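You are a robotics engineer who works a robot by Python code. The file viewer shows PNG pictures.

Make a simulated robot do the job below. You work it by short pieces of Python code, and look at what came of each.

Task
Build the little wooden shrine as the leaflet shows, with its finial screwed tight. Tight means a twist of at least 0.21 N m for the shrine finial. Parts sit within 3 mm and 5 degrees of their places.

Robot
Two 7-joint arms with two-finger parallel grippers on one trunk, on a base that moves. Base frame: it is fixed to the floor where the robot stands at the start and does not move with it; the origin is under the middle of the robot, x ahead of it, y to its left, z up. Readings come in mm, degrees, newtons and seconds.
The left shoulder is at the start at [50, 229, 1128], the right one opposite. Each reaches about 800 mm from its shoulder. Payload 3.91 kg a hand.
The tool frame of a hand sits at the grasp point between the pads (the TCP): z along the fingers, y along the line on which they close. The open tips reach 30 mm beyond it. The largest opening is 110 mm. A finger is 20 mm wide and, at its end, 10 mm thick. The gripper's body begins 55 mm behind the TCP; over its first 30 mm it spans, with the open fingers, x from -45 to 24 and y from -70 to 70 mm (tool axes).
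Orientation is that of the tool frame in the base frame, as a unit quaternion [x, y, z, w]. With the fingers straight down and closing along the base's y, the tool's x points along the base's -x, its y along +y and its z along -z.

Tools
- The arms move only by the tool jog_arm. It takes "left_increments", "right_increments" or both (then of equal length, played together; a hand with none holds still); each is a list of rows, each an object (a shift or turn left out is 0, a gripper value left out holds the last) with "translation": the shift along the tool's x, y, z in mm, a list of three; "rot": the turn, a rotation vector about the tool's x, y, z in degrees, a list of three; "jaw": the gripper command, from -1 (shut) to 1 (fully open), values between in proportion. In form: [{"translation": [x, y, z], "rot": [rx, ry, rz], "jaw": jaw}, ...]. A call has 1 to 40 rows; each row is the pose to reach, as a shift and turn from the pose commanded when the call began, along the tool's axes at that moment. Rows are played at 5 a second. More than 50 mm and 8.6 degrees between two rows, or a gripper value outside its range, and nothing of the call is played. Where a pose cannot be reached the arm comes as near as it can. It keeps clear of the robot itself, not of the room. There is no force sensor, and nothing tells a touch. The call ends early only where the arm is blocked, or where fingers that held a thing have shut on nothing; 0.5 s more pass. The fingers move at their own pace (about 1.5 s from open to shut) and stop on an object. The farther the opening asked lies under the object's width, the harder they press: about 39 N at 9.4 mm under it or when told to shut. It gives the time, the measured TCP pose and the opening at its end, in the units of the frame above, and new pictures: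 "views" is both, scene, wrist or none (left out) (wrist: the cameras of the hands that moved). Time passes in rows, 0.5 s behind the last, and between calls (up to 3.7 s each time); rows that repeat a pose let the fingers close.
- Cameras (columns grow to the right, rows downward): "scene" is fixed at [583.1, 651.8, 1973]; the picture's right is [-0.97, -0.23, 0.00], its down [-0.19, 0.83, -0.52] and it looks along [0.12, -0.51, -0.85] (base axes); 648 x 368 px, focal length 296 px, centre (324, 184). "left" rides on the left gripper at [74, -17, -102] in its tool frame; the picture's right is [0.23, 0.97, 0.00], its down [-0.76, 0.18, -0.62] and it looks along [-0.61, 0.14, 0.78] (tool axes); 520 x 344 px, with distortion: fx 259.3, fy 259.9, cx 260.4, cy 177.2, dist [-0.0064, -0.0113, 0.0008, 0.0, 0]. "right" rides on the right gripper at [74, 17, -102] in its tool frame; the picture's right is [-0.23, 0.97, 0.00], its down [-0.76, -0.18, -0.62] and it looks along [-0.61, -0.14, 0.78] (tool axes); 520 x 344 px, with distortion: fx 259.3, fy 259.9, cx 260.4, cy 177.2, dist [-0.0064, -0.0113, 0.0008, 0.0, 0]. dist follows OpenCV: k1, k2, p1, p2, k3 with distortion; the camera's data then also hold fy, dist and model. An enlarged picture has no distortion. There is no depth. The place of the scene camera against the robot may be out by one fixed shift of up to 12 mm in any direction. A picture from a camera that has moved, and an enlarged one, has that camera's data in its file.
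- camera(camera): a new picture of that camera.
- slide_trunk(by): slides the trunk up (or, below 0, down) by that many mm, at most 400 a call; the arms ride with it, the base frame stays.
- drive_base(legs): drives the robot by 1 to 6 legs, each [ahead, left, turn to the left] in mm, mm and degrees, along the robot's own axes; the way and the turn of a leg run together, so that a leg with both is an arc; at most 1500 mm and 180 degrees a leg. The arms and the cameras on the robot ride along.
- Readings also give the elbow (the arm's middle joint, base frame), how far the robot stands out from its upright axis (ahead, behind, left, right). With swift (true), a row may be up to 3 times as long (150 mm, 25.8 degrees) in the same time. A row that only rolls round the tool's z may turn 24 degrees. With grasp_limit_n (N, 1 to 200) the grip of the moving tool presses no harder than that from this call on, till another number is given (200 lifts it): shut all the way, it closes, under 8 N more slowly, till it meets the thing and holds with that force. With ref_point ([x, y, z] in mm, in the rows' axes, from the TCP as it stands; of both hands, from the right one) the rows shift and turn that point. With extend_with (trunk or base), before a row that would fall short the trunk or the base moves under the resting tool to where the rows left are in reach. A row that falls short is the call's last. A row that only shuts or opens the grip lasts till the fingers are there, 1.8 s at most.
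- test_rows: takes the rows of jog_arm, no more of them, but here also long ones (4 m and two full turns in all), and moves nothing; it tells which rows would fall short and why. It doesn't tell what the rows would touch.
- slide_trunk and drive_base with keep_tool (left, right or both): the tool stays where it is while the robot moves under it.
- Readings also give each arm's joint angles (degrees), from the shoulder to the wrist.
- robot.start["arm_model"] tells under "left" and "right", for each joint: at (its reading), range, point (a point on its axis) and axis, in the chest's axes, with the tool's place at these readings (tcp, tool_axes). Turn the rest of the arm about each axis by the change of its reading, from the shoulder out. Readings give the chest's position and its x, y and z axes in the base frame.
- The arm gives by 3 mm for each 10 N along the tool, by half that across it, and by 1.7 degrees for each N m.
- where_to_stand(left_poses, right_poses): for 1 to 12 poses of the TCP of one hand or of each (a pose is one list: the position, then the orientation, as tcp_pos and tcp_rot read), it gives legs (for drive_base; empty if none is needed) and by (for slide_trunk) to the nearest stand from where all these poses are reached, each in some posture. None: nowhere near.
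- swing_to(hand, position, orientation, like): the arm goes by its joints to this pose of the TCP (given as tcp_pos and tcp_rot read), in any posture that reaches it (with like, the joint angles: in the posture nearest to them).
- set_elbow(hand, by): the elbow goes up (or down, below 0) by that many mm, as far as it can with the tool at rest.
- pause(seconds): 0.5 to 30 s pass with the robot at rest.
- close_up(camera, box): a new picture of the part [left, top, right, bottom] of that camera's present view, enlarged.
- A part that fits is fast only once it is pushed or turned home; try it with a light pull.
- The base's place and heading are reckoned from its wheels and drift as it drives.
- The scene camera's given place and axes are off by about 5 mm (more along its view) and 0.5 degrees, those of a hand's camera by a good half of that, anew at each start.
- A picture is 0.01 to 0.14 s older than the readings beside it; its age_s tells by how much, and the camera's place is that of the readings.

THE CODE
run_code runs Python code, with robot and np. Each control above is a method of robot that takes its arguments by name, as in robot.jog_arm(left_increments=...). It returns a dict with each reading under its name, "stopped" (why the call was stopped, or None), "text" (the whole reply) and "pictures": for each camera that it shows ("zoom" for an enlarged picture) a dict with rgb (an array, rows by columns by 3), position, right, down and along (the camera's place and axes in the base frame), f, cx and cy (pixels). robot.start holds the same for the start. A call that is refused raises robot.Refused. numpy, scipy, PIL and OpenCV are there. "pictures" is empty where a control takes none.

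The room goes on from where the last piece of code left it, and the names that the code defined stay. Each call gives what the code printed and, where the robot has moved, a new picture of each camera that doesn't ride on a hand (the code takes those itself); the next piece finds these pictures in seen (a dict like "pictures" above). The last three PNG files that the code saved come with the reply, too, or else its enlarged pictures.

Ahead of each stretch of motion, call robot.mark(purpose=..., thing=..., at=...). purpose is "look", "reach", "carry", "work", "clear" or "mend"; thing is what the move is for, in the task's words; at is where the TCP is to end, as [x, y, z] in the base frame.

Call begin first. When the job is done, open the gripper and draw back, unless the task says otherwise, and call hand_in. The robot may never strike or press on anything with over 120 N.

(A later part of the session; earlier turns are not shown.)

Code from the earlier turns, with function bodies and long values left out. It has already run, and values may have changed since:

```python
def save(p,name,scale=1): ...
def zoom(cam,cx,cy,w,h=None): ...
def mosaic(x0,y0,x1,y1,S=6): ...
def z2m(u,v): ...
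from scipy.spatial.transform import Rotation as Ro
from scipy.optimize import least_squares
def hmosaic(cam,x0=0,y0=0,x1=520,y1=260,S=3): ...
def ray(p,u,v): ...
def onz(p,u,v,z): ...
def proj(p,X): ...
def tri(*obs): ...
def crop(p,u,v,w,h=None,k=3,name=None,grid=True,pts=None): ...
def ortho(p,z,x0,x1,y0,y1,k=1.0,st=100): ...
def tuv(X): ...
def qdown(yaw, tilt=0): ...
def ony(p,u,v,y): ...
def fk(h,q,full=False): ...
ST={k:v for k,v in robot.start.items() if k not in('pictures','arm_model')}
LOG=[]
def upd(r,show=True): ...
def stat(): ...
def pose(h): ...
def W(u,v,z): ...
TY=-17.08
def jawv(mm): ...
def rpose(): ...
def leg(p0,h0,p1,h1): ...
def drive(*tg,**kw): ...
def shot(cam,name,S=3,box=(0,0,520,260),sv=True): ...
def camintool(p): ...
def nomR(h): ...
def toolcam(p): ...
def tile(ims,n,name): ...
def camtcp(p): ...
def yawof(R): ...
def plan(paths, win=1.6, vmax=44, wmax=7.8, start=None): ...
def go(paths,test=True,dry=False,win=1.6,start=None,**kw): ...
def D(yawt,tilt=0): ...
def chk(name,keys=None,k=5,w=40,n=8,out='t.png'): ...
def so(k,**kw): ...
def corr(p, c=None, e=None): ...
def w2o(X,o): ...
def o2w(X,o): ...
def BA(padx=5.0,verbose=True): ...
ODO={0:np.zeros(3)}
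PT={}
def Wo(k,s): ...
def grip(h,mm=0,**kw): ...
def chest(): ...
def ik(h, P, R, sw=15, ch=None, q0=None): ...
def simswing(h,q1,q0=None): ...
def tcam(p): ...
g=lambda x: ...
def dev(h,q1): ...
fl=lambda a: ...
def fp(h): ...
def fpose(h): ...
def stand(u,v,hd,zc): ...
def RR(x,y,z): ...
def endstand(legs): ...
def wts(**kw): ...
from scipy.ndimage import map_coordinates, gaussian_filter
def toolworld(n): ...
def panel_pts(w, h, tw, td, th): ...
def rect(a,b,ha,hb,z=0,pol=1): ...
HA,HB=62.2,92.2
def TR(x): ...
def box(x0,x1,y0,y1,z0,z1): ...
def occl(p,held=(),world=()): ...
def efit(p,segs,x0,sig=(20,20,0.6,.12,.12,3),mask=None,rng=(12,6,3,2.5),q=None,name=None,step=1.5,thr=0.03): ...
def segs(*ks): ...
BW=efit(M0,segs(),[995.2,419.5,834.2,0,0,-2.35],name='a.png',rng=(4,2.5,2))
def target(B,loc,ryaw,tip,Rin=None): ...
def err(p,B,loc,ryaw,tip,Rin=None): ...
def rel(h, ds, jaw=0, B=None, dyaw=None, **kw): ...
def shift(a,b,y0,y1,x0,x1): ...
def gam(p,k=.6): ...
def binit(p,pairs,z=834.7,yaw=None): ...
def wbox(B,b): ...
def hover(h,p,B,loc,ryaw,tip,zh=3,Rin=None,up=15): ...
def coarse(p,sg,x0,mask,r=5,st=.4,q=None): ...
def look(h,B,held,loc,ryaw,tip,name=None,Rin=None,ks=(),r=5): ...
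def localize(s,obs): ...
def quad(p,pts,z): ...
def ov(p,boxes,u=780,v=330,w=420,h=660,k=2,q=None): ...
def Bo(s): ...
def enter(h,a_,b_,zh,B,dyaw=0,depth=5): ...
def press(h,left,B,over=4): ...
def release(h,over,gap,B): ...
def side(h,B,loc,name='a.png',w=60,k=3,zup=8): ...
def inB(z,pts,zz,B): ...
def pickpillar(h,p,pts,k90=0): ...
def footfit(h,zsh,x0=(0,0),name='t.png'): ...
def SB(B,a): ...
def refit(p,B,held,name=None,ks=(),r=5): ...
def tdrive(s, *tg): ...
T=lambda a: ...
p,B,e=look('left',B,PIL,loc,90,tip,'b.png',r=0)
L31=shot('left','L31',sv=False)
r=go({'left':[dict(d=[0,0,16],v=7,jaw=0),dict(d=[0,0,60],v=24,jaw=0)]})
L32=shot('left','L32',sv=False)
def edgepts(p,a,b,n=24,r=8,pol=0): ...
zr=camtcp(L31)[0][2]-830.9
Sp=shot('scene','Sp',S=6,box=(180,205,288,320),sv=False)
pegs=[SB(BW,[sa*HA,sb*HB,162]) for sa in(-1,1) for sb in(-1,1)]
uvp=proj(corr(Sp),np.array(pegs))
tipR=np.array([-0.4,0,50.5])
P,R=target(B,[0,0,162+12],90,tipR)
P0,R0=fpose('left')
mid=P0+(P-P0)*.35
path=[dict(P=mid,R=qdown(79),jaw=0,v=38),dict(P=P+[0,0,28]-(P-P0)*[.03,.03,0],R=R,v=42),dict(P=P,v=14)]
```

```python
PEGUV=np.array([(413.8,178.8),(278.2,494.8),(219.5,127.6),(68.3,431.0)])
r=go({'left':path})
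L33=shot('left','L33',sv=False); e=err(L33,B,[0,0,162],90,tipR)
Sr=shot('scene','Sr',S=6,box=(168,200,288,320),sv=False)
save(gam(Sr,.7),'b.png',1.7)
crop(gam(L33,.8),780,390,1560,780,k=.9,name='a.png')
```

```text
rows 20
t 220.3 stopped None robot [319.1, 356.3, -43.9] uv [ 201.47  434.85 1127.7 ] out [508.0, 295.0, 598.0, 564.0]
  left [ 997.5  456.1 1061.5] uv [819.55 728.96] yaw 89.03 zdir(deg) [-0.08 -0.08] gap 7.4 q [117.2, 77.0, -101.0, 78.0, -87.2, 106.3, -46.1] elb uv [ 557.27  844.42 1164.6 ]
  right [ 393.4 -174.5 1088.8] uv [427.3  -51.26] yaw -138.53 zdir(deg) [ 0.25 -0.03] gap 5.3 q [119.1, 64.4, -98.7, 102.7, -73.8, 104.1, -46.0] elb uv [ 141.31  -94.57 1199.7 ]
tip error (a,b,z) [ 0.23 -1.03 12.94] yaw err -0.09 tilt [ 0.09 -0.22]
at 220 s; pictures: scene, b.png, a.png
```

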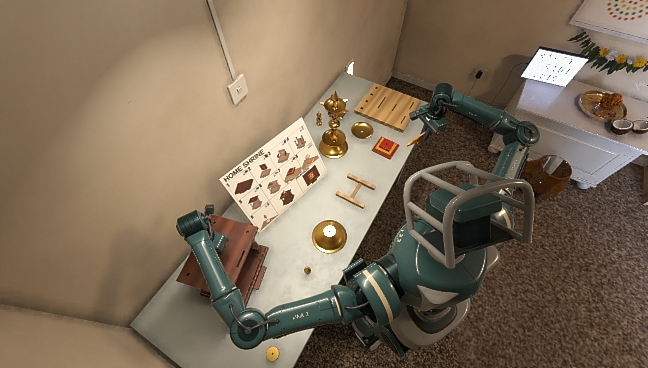

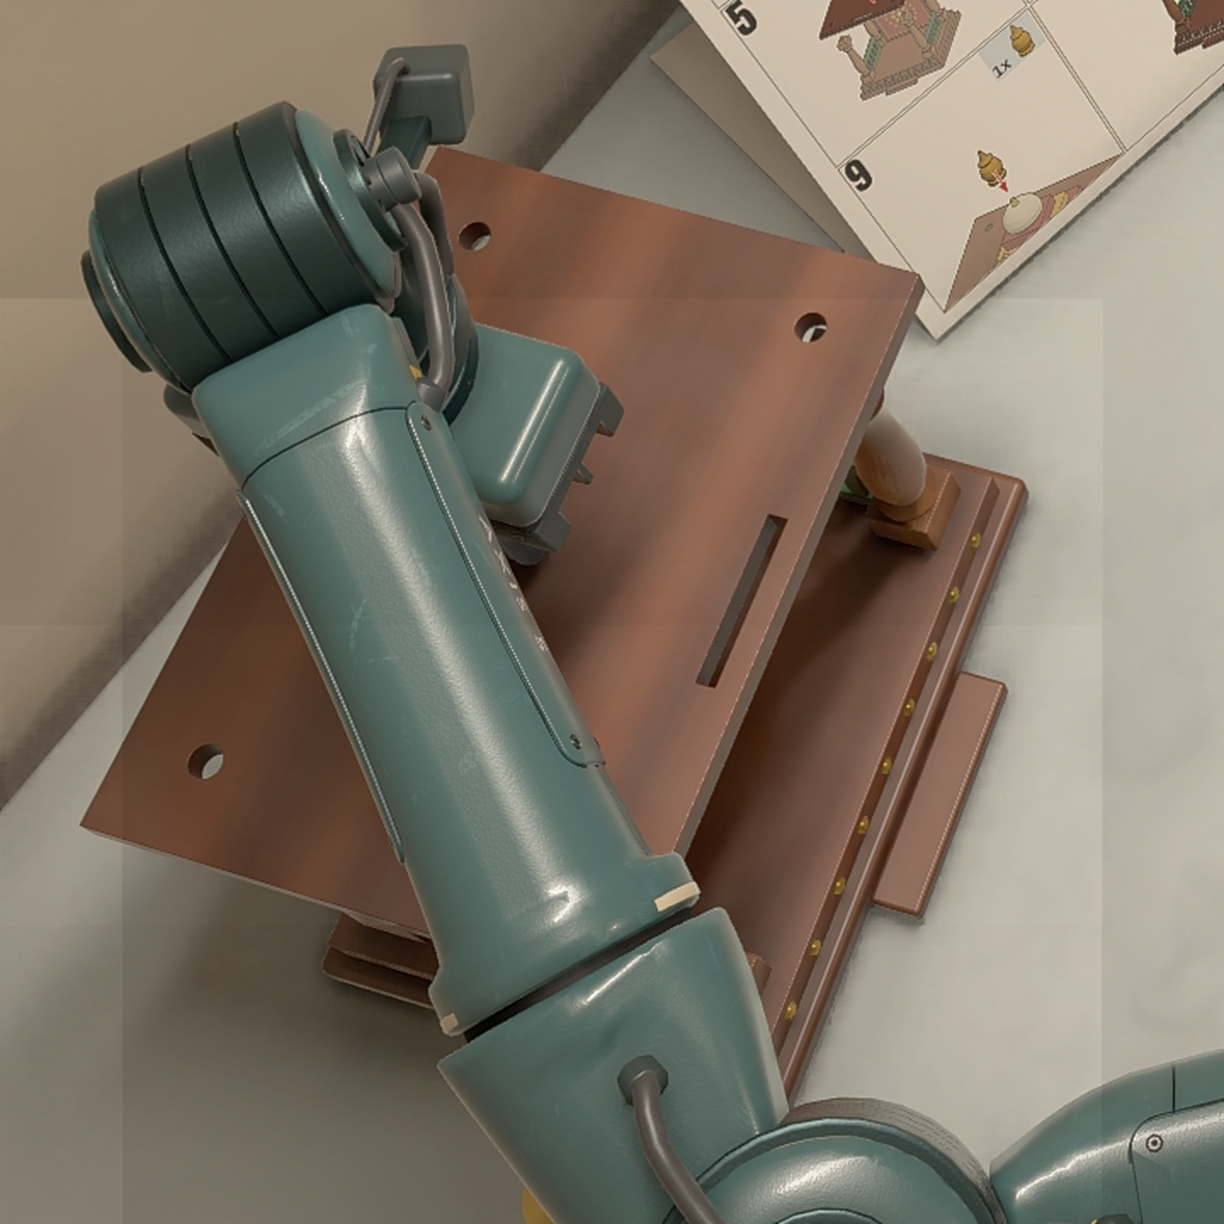

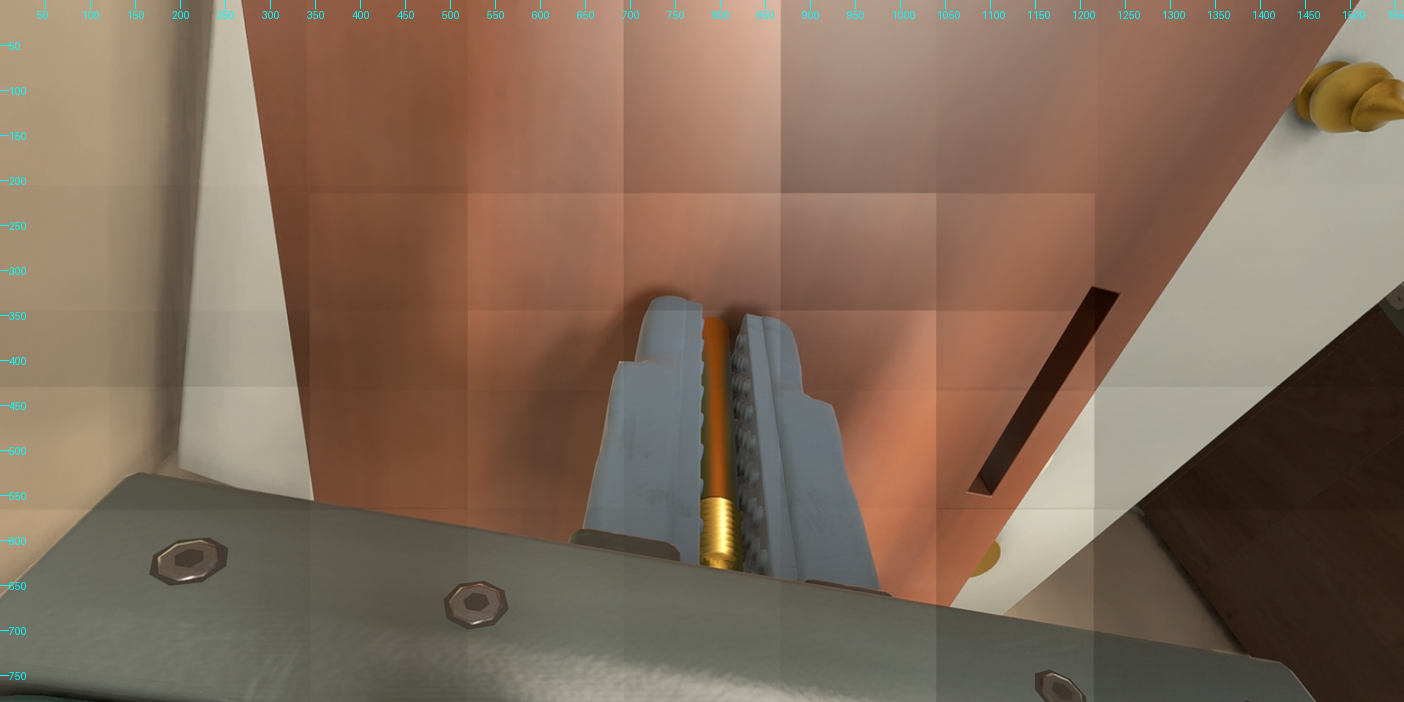

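```python
hs=np.array([(811,327),(475,236),(206,762)])/1.7-.5
tile([crop(gam(Sr,.7),*u,40,40,k=12,pts=[u]) for u in hs],3,'a.png'); print(hs)
P,R=fp('left')
zt=P[2]-40.5; print('roof top z',zt)
pg=inB(Sp,PEGUV,162,BW); print(pg)
print(inB(Sr,hs,zt-BW[2],BW))
```

```text
[[476.56 191.85]
 [278.91 138.32]
 [120.68 447.74]]
left P [ 997.56  456.39 1061.15] uv [819.52 729.25] yaw 89.08 tilt [ 0.03 -0.17]
roof top z 1020.6482701116149
[[-61.26 -92.91 162.  ]
 [-61.96  91.92 162.  ]
 [ 62.94 -92.22 162.  ]
 [ 62.39  91.57 162.  ]]
[[-61.16 -93.45 186.53]
 [ 63.28 -93.73 186.53]
 [ 63.69  91.1  186.53]]
at 220 s; pictures: a.png
```

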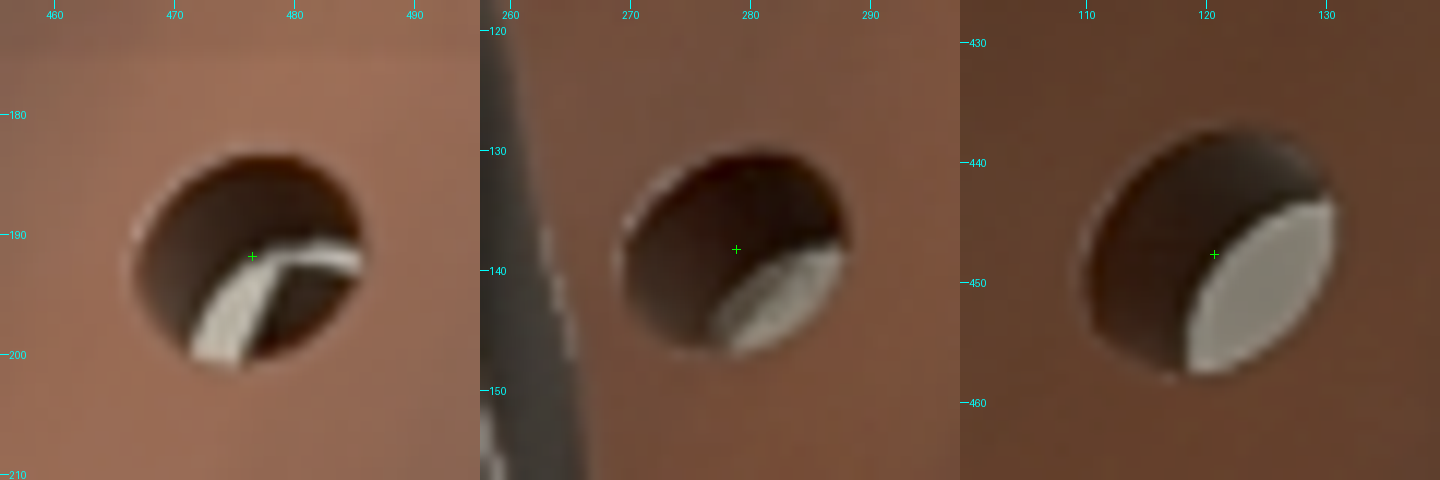

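```python
P0,_=fpose('left')
P1,_=rel('left',[(-.7,1.0,-z,.2) for z in (4,9,12.5,15,17)],B=B); print('went',P0[2]-P1[2])
Sr=shot('scene','Sr',S=6,box=(168,200,288,320),sv=False)
zt=P1[2]-40.5-835
hs=proj(corr(Sr),np.array([SB(BW,[*pg[i][:2],zt]) for i in (0,2,3)]))
tile([crop(gam(Sr,.7),*u,40,40,k=12,pts=[u]) for u in hs],3,'a.png')
L34=shot('left','L34',sv=False); crop(gam(L34,.8),780,390,1560,780,k=.9,name='b.png')
```

```text
t 221.5 stopped None gap 7.4
left P [ 996.84  457.1  1043.85] uv [818.62 729.72] yaw 89.09 tilt [-0.05 -0.08]
went 17.29991920095813
at 222 s; pictures: scene, a.png, b.png
```

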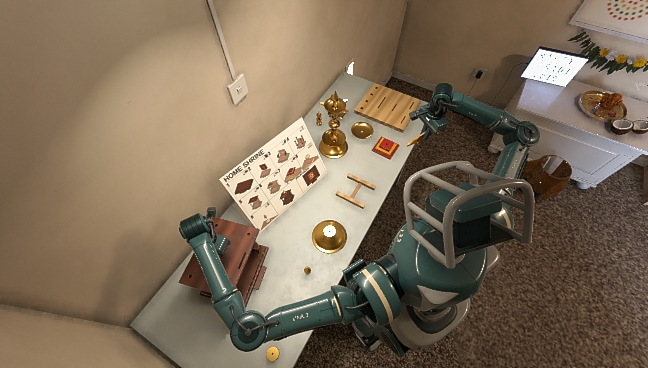

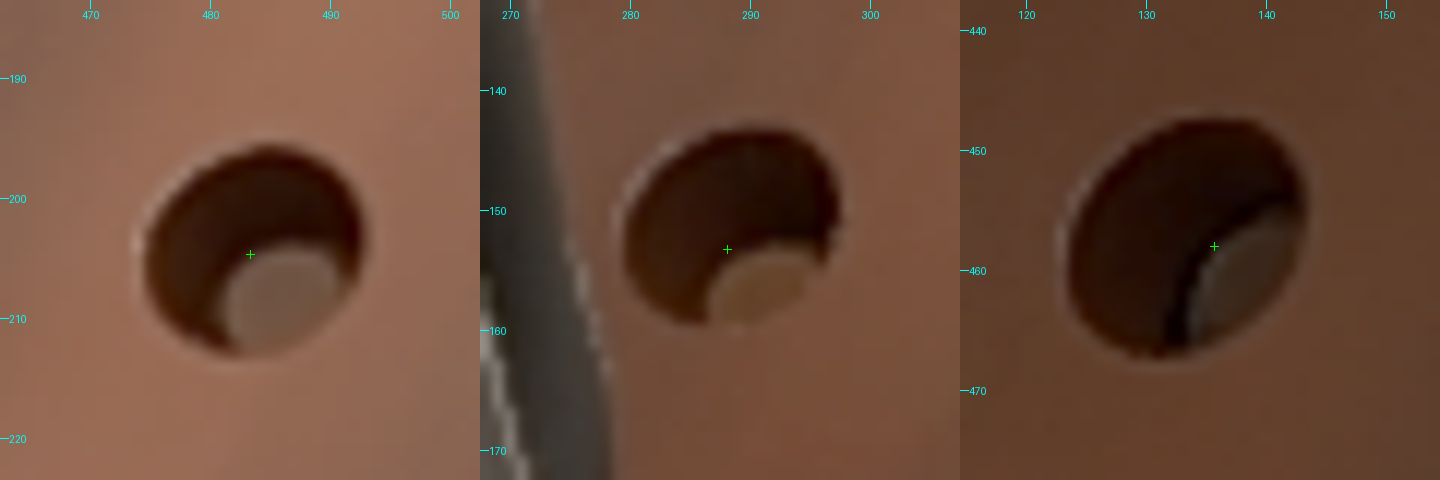

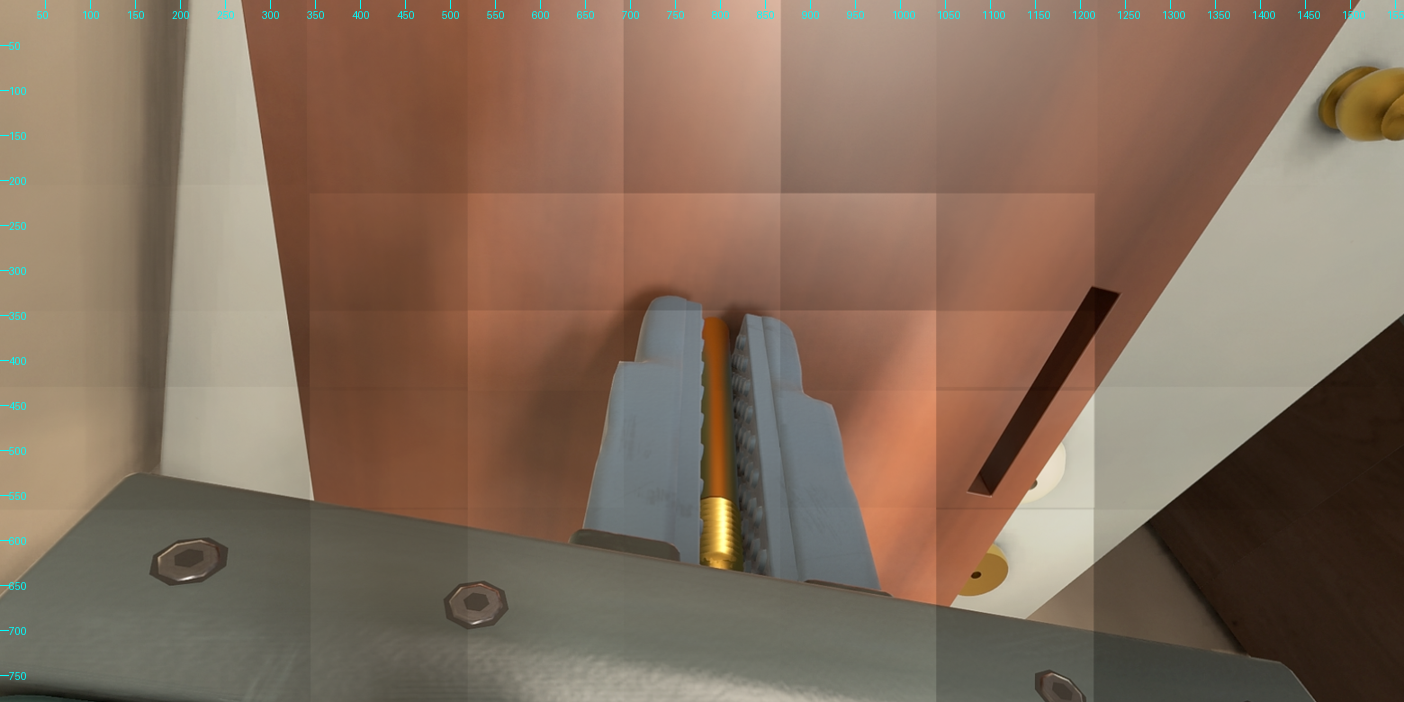

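```python
robot.mark(purpose='work',thing='roof',at=fl(P1-[0,0,7]))
P2,_=rel('left',[(-.3,0,-z,.15) for z in (4,8,11.5)],B=B); over=11.5-(P1[2]-P2[2]); print('went',P1[2]-P2[2],'over',over)
Sr=shot('scene','Sr',S=6,box=(168,200,288,320),sv=False)
zt=P2[2]-40.5-835; print('roof top above base',zt)
hs=proj(corr(Sr),np.array([SB(BW,[*pg[i][:2],162]) for i in (0,2,3)]))
tile([crop(gam(Sr,.7),*u,40,40,k=12,pts=[u]) for u in hs],3,'a.png')
```

```text
t 222.4 stopped None gap 7.4
left P [ 995.97  456.97 1036.85] uv [817.83 729.34] yaw 89.55 tilt [-0.04 -0.13]
went 6.998537377196271 over 4.501462622803729
roof top above base 161.34981353346052
at 222 s; pictures: scene, a.png
```

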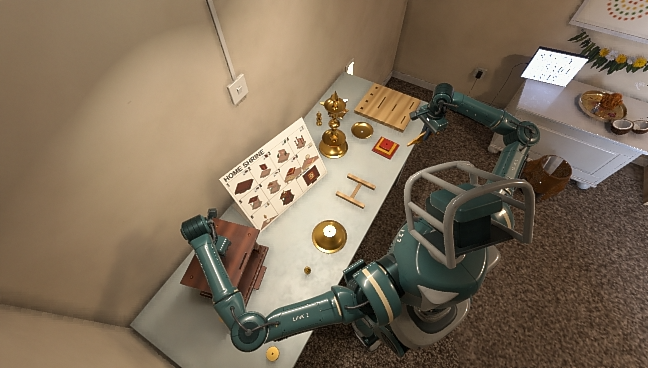

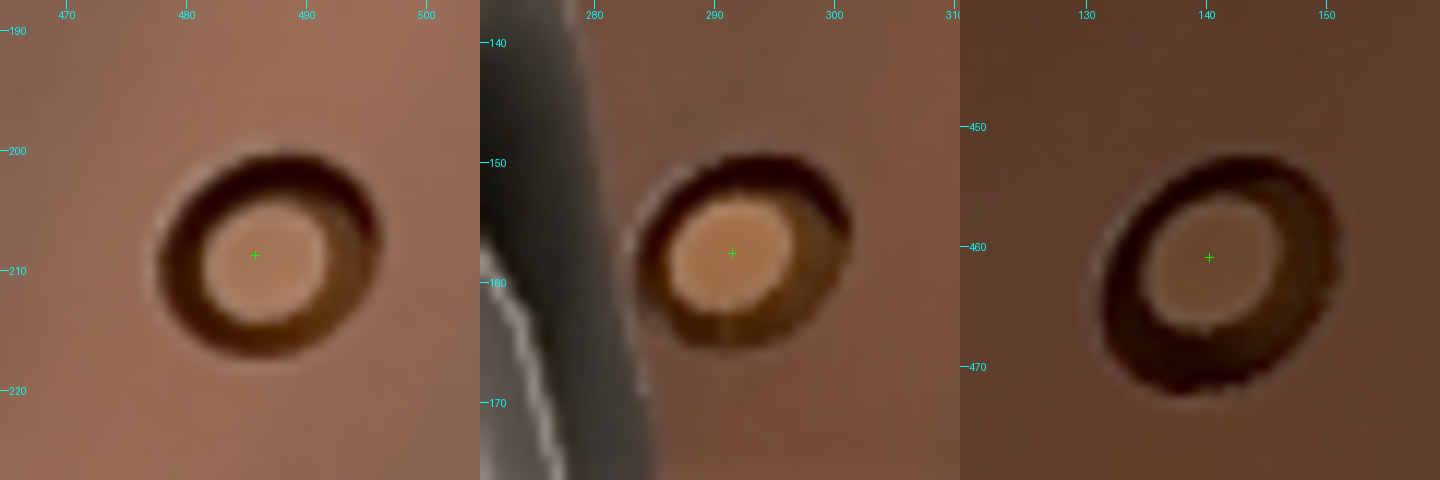

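```python
Proof=P2.copy()
robot.mark(purpose='clear',thing='roof',at=fl(P2+[0,0,80]))
release('left',over,30,B)
Pe=w2o(W(565,105,965),ODO[11])
r=go({'left':[dict(d=[0,0,82],v=30,jaw=30)]})
L35=shot('left','L35',sv=False); crop(gam(L35,.8),780,390,1560,780,k=.9,name='b.png')
```

```text
t 223.3 stopped None gap 30.3
left P [ 995.87  458.08 1037.15] uv [817.4  730.37] yaw 89.53 tilt [-0.08 -0.09]
rows 5
t 225.3 stopped None robot [319.1, 356.3, -43.9] uv [ 200.11  435.17 1127.7 ] out [507.0, 295.0, 598.0, 565.0]
  left [ 996.1  458.7 1116.8] uv [817.44 731.03] yaw 89.51 zdir(deg) [-0.08 -0.08] gap 30.3 q [124.2, 72.8, -101.0, 72.6, -86.9, 113.7, -47.0] elb uv [ 559.99  831.13 1188.1 ]
  right [ 393.  -174.5 1088.8] uv [426.92 -51.38] yaw -138.53 zdir(deg) [ 0.25 -0.03] gap 5.3 q [119.1, 64.4, -98.7, 102.7, -73.8, 104.2, -46.0] elb uv [ 141.31  -94.57 1199.7 ]
at 225 s; pictures: scene, b.png
```

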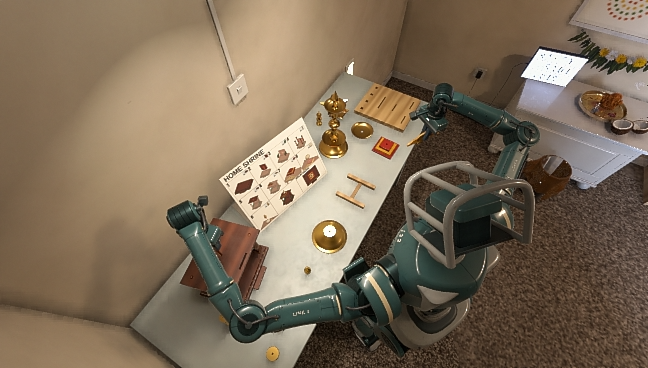

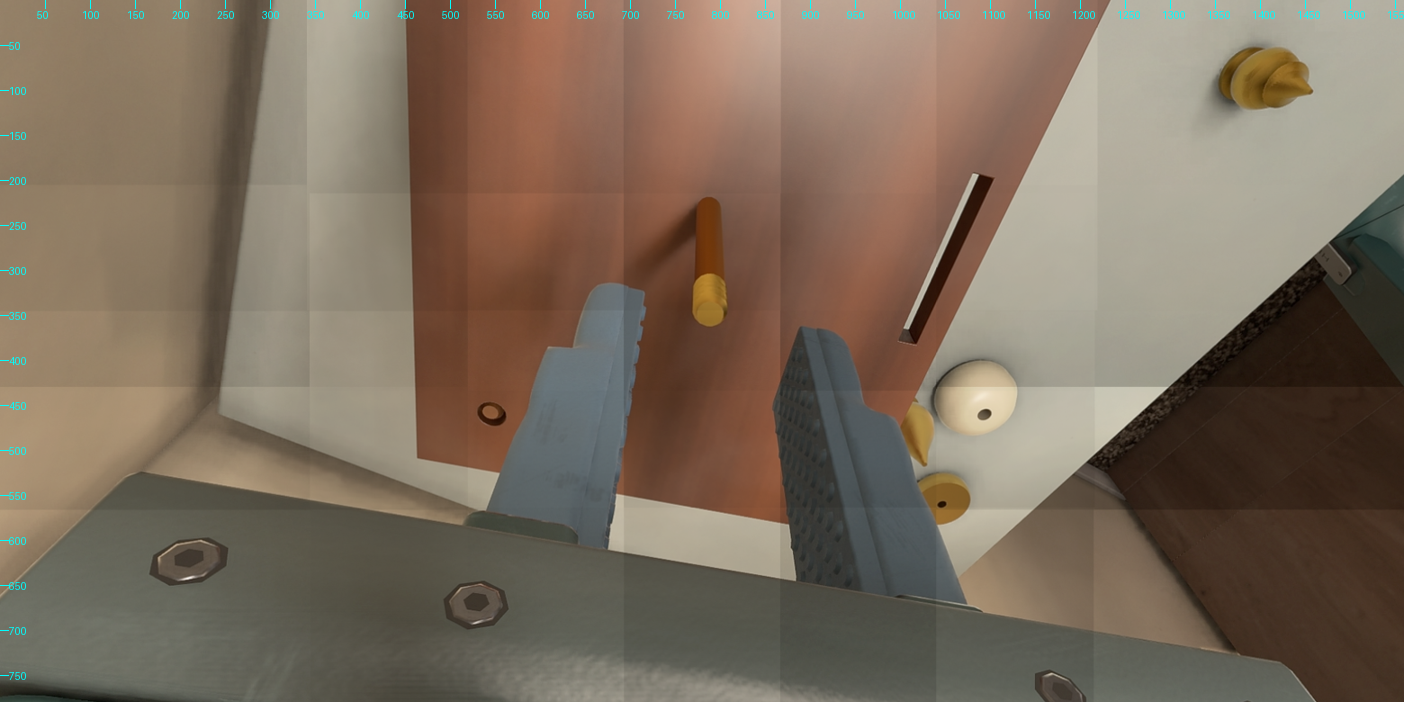

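```python
stc=np.mean([PT[k] for k in('stf-','stf+','stb-','stb+')],0); print(tuv(stc))
robot.mark(purpose='reach',thing='stepped block',at=fl([*w2o(stc,ODO[11])[:2],850]))
P0,_=fpose('left')
mid=P0+(Pe-P0)*.3; mid[2]=1105
r=go({'left':[dict(P=mid,R=qdown(84),jaw=30),dict(P=Pe,R=D(87+ODO[11][2]),jaw=80)]})
if r:
    Sq=shot('scene','Sq',S=6,box=(168,200,288,320),sv=False); save(gam(Sq,.7),'b.png',1.5)
    c,h=rpose(); print(tuv(o2w(np.array([*c,0]),ODO[11])),h-TY-ODO[11][2])
```

```text
[ 569.61 -162.74  808.76]
rows 17
t 229.3 stopped None robot [319.1, 356.3, -43.9] uv [ 200.11  435.17 1127.5 ] out [540.0, 295.0, 295.0, 565.0]
  left [587.  -38.7 964.1] uv [572.48 135.41] yaw 71.77 zdir(deg) [-0.04  0.25] gap 79.7 q [100.5, -6.4, -100.2, 66.0, -75.5, 84.3, 6.3] elb uv [ 593.17  433.75 1178.4 ]
  right [ 393.1 -174.5 1088.8] uv [427.01 -51.35] yaw -138.53 zdir(deg) [ 0.25 -0.03] gap 5.3 q [119.2, 64.4, -98.7, 102.7, -73.8, 104.2, -46.0] elb uv [ 139.66  -94.66 1197.6 ]
[202.01 416.75   0.  ] -28.562651091314876
at 229 s; pictures: scene, b.png
```

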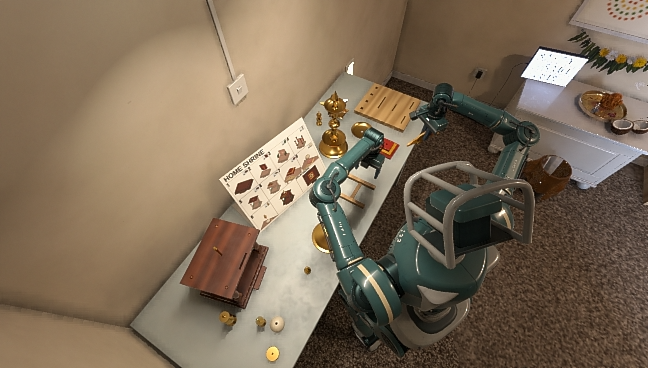

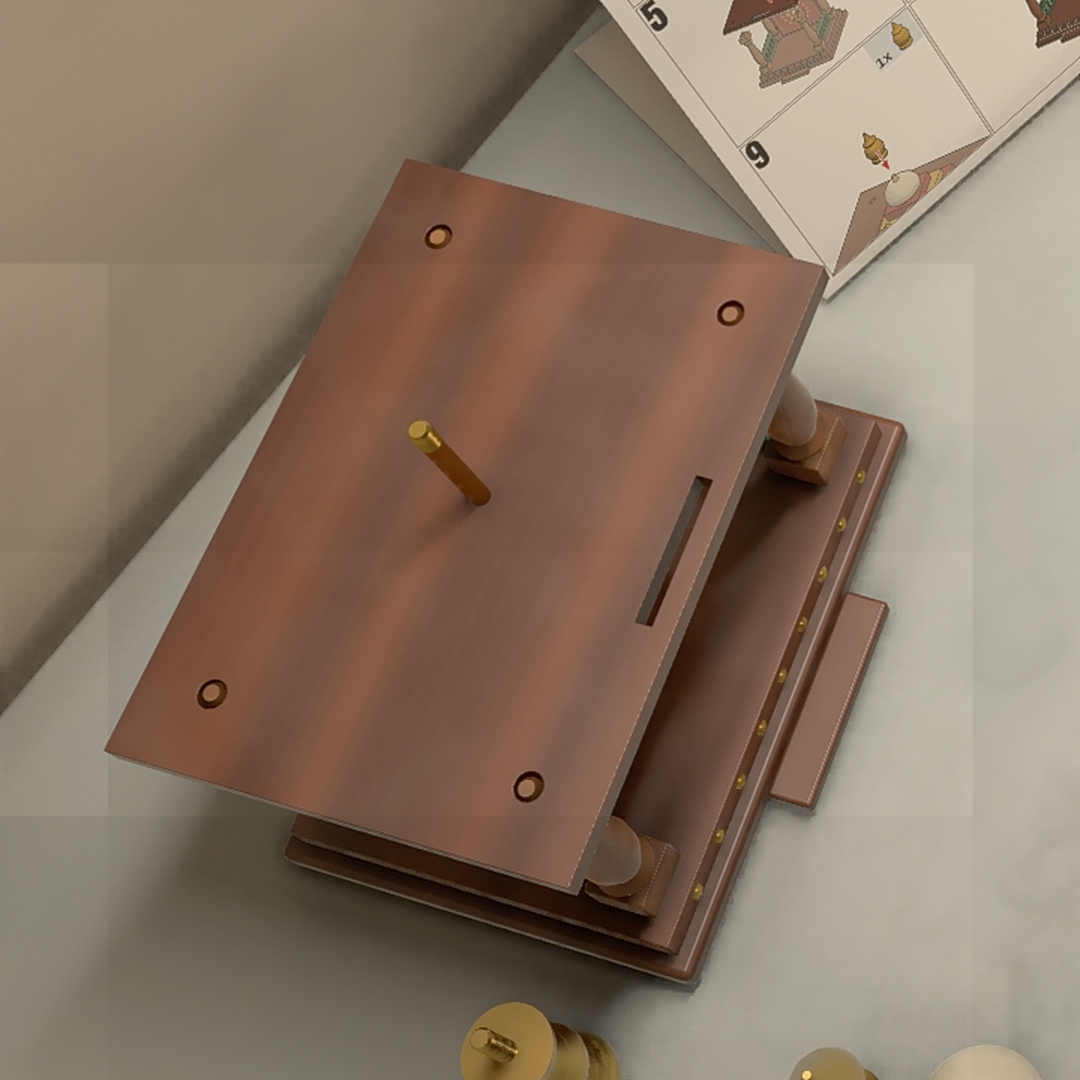

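```python
cr=np.array([(407,158),(823,265),(573,888),(104,749)])/1.5-.5
print(inB(Sq,cr,161.5,BW)); print(inB(Sq,np.array([(696,476),(713,480),(653,626),(635,621)])/1.5-.5,161.5,BW)); print(inB(Sq,np.array([(419,430)])/1.5-.5,161.5+74.3,BW))
r=tdrive(11,(201,150,-28.6))
L36=shot('left','L36',sv=False); crop(gam(L36,.8),780,390,1560,780,k=1,name='b.png',pts=[proj(corr(L36),Wo(k,11)) for k in('stf-','stf+','stb-','stb+','dish')])
```

```text
[[  90.72 -120.48  161.5 ]
 [ -88.57 -121.84  161.5 ]
 [ -92.14  118.4   161.5 ]
 [  89.86  119.74  161.5 ]]
[[-74.47 -29.51 161.5 ]
 [-81.27 -29.78 161.5 ]
 [-81.86  26.91 161.5 ]
 [-74.75  26.98 161.5 ]]
[[ -0.17  -0.73 235.8 ]]
legs [[ 126.73 -234.73   -0.04]]
t 232.2 stopped None robot [251.5, 98.7, -44.0] uv [ 212.1   168.74 1128.  ] out [540.0, 295.0, 295.0, 565.0]
  left [ 518.5 -298.1  964. ] uv [ 583.19 -132.67] yaw 71.86 zdir(deg) [-0.04  0.25] gap 79.7 q [100.5, -6.4, -100.2, 65.9, -75.5, 84.3, 6.2] elb uv [ 601.66  167.08 1178.1 ]
  right [ 325.5 -430.9 1088.1] uv [ 437.7  -316.29] yaw -138.42 zdir(deg) [ 0.25 -0.03] gap 5.3 q [119.2, 64.4, -98.7, 102.7, -73.8, 104.2, -46.0] elb uv [ 148.52 -363.51 1199.5 ]
at 232 s; pictures: scene, b.png
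```

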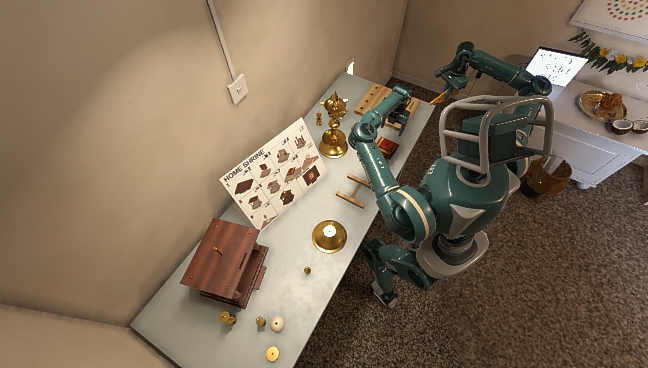

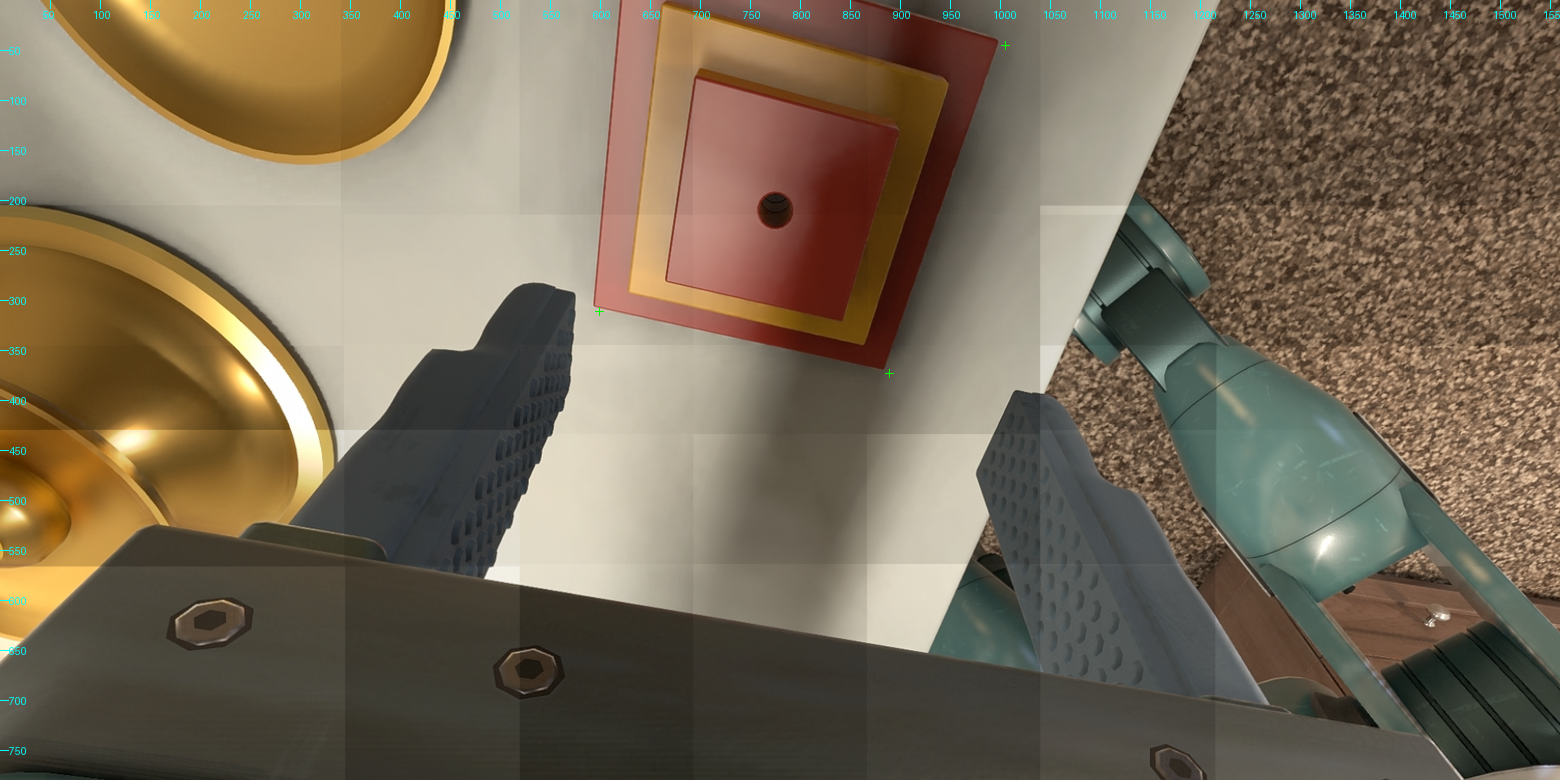

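```python
STOP=12
localize(12,[(L36,'stb+',(594,305)),(L36,'stf+',(884,369)),(L36,'stf-',(997,39))])
q=corr(L36)
obs=[(0,(1,1),(594,305)),(0,(-1,1),(884,369)),(0,(-1,-1),(997,39)),(1,(1,1),(629,293)),(1,(-1,1),(864,345)),(1,(-1,-1),(948,84)),(1,(1,-1),(662,8)),(2,(1,1),(666,281)),(2,(-1,1),(842,320)),(2,(-1,-1),(898,130)),(2,(1,-1),(696,77)),(2,(0,0),(775,210))]
def f(x):
    Rz=Ro.from_euler('z',x[2],degrees=True)
    return np.concatenate([proj(q,Rz.apply([s[0]*x[3+i],s[1]*x[3+i],797.7+x[6]*(i+1)])+[x[0],x[1],0])-uv for i,s,uv in obs])
s_=least_squares(f,[518,-298,-18,52,40,28,10]); print(s_.x,s_.fun.round(1))
tile([crop(gam(L36,.7),*u,60,60,k=7,pts=[u]) for u in [(696,77),(898,130),(775,210),(666,281),(842,320),(948,84)]],3,'a.png')
```

```text
odo [22.22 27.71  1.77] res [-1.5  1.6 -0.3 -0.1  1.6 -0.5]
[ 522.35 -300.77  -18.16   51.34   39.05   27.39   12.12] [ 0.3  0.8 -0.2 -1.   0.7  0.3  0.2  0.3 -0.2 -0.4 -0.6  0.9 -0.3 -1.1  0.2 -0.2 -0.  -0.1  0.2  0.3 -0.7  0.2  0.5 -0.1]
at 232 s; pictures: a.png
```

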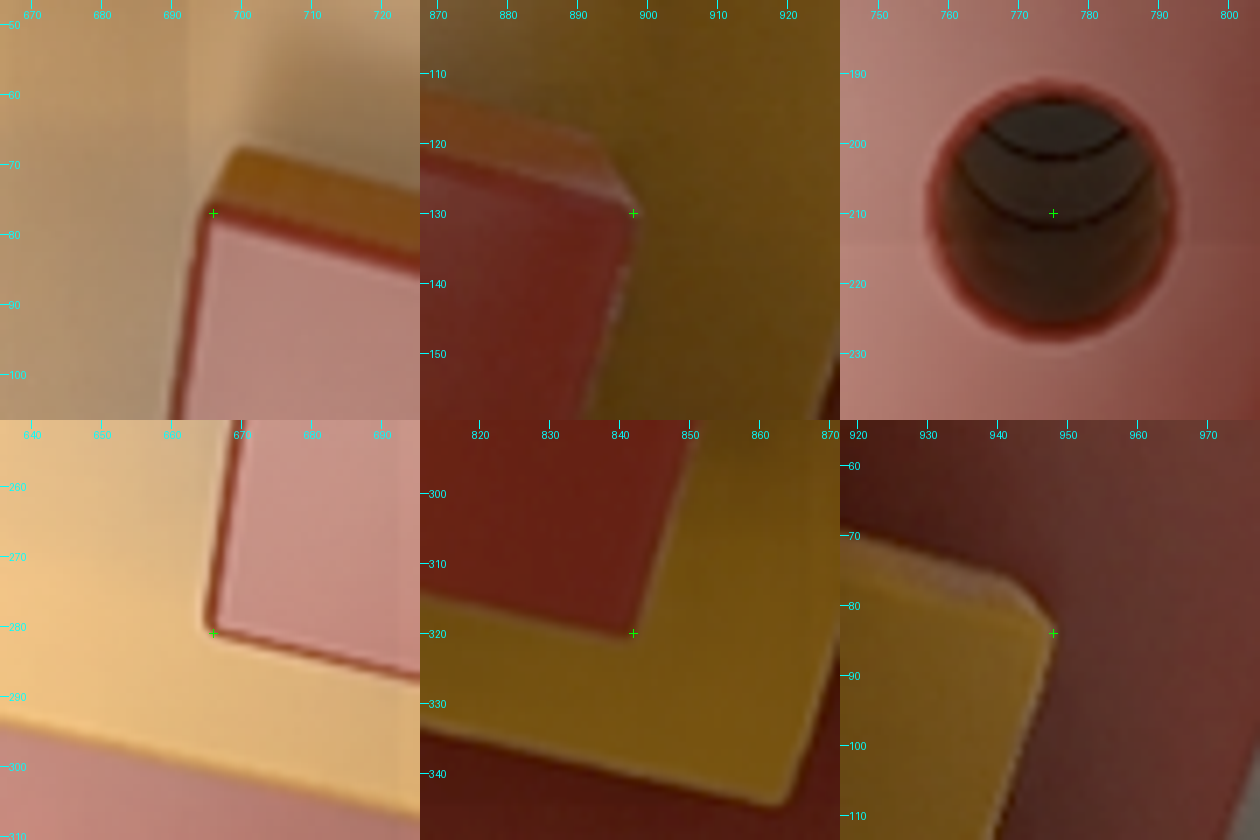

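```python
Ps=np.array([522.35,-300.8,854.6])
robot.mark(purpose='reach',thing='stepped block',at=fl(Ps))
r=go({'left':[dict(P=Ps+[0,0,30],R=qdown(90-18.16),jaw=72,v=34),dict(P=Ps,v=14)]},start={'left':camtcp(L36)})
L37=shot('left','L37',sv=False); print(camtcp(L37)[0]); zt=camtcp(L37)[0][2]-833.9
ov(gam(L37,.8),[box(-27.4,27.4,-27.4,27.4,zt,zt+12)],780,390,1000,700,k=1.4).save('a.png')
```

```text
rows 6
t 233.9 stopped None robot [251.4, 98.5, -44.0] uv [ 212.    168.71 1128.  ] out [544.0, 295.0, 295.0, 565.0]
  left [ 523.3 -301.4  853.8] uv [ 588.74 -134.41] yaw 71.77 zdir(deg) [-0.03 -0.16] gap 71.7 q [89.8, -8.3, -107.0, 62.6, -82.3, 74.8, 5.6] elb uv [ 601.68  157.15 1119.4 ]
  right [ 325.4 -431.  1088.3] uv [ 437.64 -316.42] yaw -138.42 zdir(deg) [ 0.25 -0.03] gap 5.3 q [119.2, 64.4, -98.7, 102.7, -73.8, 104.2, -46.0] elb uv [ 148.52 -363.51 1199.5 ]
[ 522.04 -302.33  855.64]
at 234 s; pictures: scene, a.png
```

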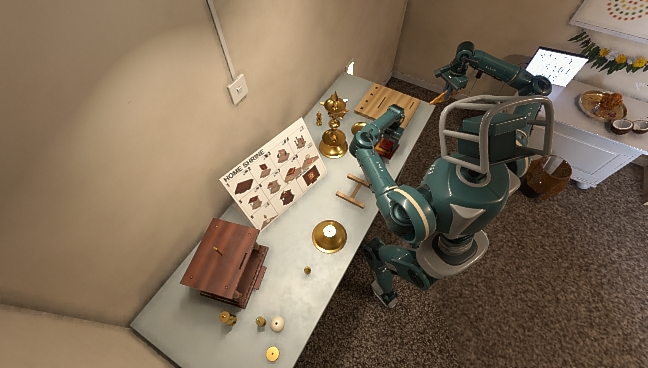

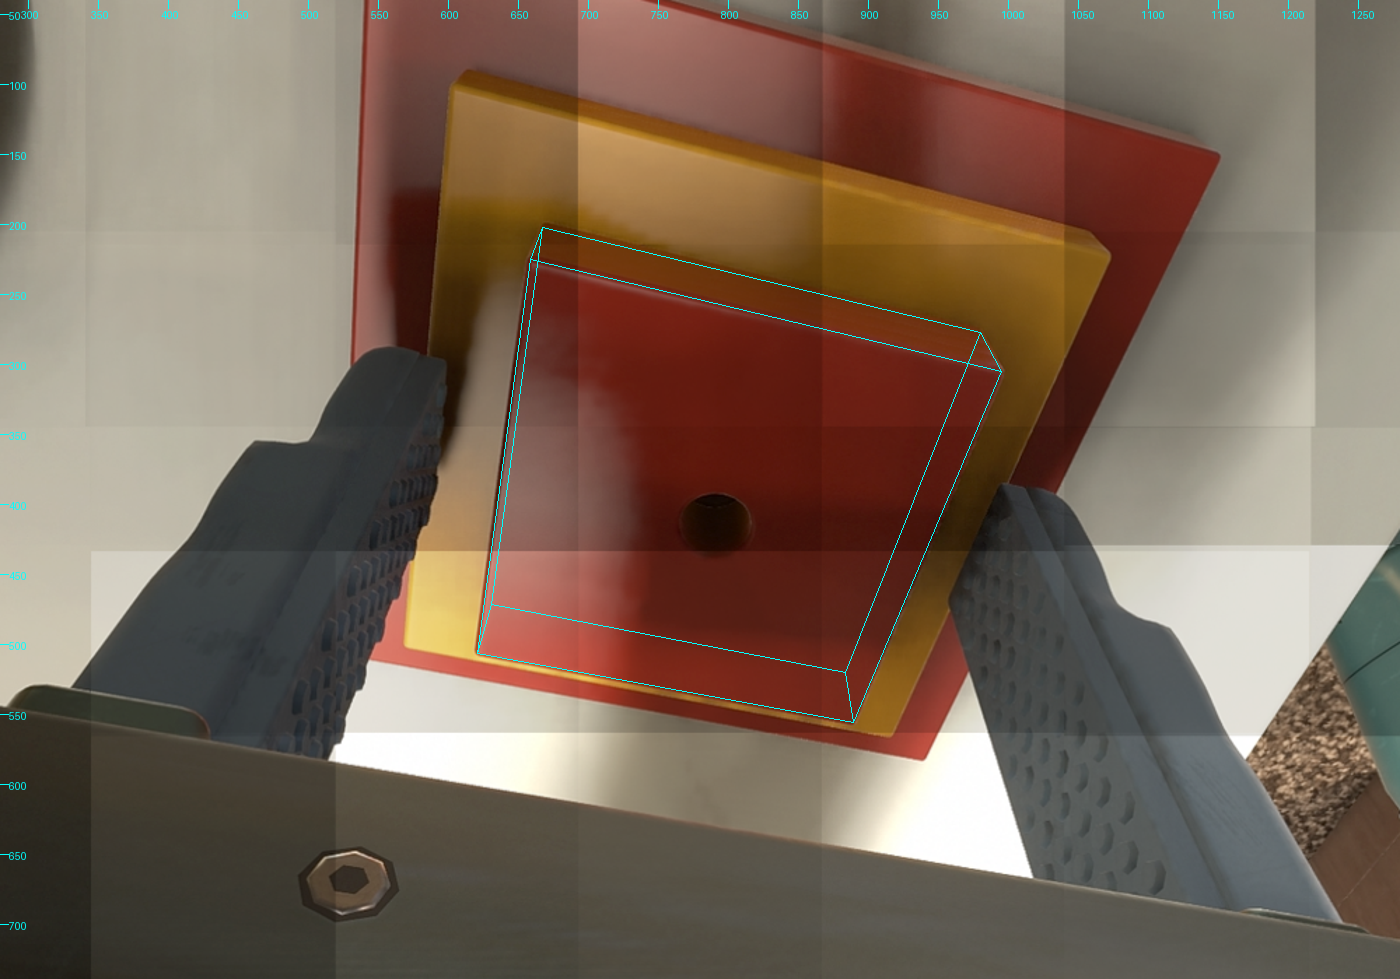

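```python
r=robot.jog_arm(left_increments=[{'jaw':-1,'translation':[0,0,1.]}]*3); upd(r)
L38=shot('left','L38',sv=False); Pst,_=fpose('left')
robot.mark(purpose='carry',thing='stepped block',at=fl(SB(Bo(12),[0,0,162+57])))
r=go({'left':[dict(d=[0,0,16],v=7,jaw=0),dict(d=[0,0,60],v=24,jaw=0)]})
L39=shot('left','L39',sv=False); zt=Pst[2]-833.9; print(zt)
tile([ov(gam(p,.8),[box(-27.4,27.4,-27.4,27.4,zt,zt+12)],820,330,760,640,k=1) for p in(L38,L39)],2,'a.png')
am=robot.start['arm_model']['left']; print(am)
print(max(l['chest position'][2] for l in LOG),min(l['chest position'][2] for l in LOG))
print({k:v for k,v in ST.items() if k not in('text',)})
```

```text
t 234.9 stopped None robot [251.4, 98.5, -44.0] uv [ 211.97  168.8  1128.  ] out [544.0, 295.0, 295.0, 565.0]
  left [ 523.4 -301.5  853.7] uv [ 588.87 -134.48] yaw 71.77 zdir(deg) [-0.03 -0.16] gap 55.5 q [89.7, -8.4, -107.0, 62.5, -82.3, 74.8, 5.6] elb uv [ 601.68  157.15 1119.4 ]
  right [ 325.4 -430.8 1088.3] uv [ 437.58 -316.23] yaw -138.42 zdir(deg) [ 0.25 -0.03] gap 5.3 q [119.2, 64.4, -98.7, 102.7, -73.8, 104.2, -46.0] elb uv [ 148.52 -363.51 1199.5 ]
rows 7
t 236.7 stopped None robot [251.4, 98.5, -44.0] uv [ 212.15  168.54 1128.  ] out [544.0, 295.0, 295.0, 565.0]
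  left [ 522.8 -300.   932. ] uv [ 587.85 -133.22] yaw 71.77 zdir(deg) [-0.03 -0.16] gap 55.5 q [97.1, -6.8, -101.9, 65.2, -78.2, 81.4, 6.0] elb uv [ 603.04  163.95 1160.6 ]
  right [ 325.5 -431.1 1088.2] uv [ 437.76 -316.49] yaw -138.42 zdir(deg) [ 0.25 -0.03] gap 5.3 q [119.2, 64.4, -98.7, 102.7, -73.8, 104.2, -46.0] elb uv [ 148.74 -360.83 1199.5 ]
20.71615342550035
{'at': [104.55, 15.15, -87.2, 74.67, -78.11, 99.92, -119.09], 'range': [[-66.0, 170.0], [-23.0, 147.0], [-147.0, 147.0], [2.0, 144.0], [-164.0, 164.0], [-115.0, 115.0], [-172.0, 172.0]], 'point': [[50.0, 164.6, 0.0], [50.0, 229.0, 0.0], [136.9, 253.3, 22.6], [344.4, 290.7, 77.4], [407.2, 218.3, 98.1], [504.9, 42.7, 133.4], [504.9, 42.7, 78.4]], 'axis': [[0.0, -1.0, 0.0], [-0.2512, 0.0, 0.9679], [-0.9343, -0.2614, -0.2425], [0.2633, -0.0471, -0.9636], [-0.4789, 0.8607, -0.1729], [0.8737, 0.4864, 0.0011], [-0.0013, 0.0001, 1.0]], 'slides': [False, False, False, False, False, False, False], 'tcp': [505.1, 42.7, -56.6], 'tool_axes': [[-1.0, -0.0002, -0.0013], [-0.0002, 1.0, -0.0001], [0.0013, -0.0001, -1.0]]}
1131.7 1125.4
{'stopped': None, 'clock': 236.7, 'left_tcp_pos': [522.8, -300.0, 932.0], 'left_tcp_rot': [-0.586, 0.81, -0.001, -0.001], 'left_finger_gap': 55.5, 'left_joint angles': [97.1, -6.8, -101.9, 65.2, -78.2, 81.4, 6.0], 'left_elbow': [624.6, -20.4, 1160.6], 'right_tcp_pos': [325.5, -431.1, 1088.2], 'right_tcp_rot': [0.935, 0.355, 0.002, 0.001], 'right_finger_gap': 5.3, 'right_joint angles': [119.2, 64.4, -98.7, 102.7, -73.8, 104.2, -46.0], 'right_elbow': [36.2, -388.6, 1199.5], 'trunk travel left (down, up)': [-347.0, 156.0], 'robot x, y, heading': [251.4, 98.5, -44.0], 'stands out': [544.0, 295.0, 295.0, 565.0], 'chest position': [252.3, 98.8, 1128.0], 'chest axes': [[0.7218, -0.6921, -0.0002], [0.6921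, 0.7218, 0.0001], [0.0001, -0.0002, 1.0]], "left joints allow a turn about the tool's z of": [170.0, -170.0], "right joints allow a turn about the tool's z of": [220.0, -120.0], 'stopped in leg 1': "the robot was blocked (the scanner: something stands in the base's way); the commanded pose is now the measured one"}
at 237 s; pictures: scene, a.png
```

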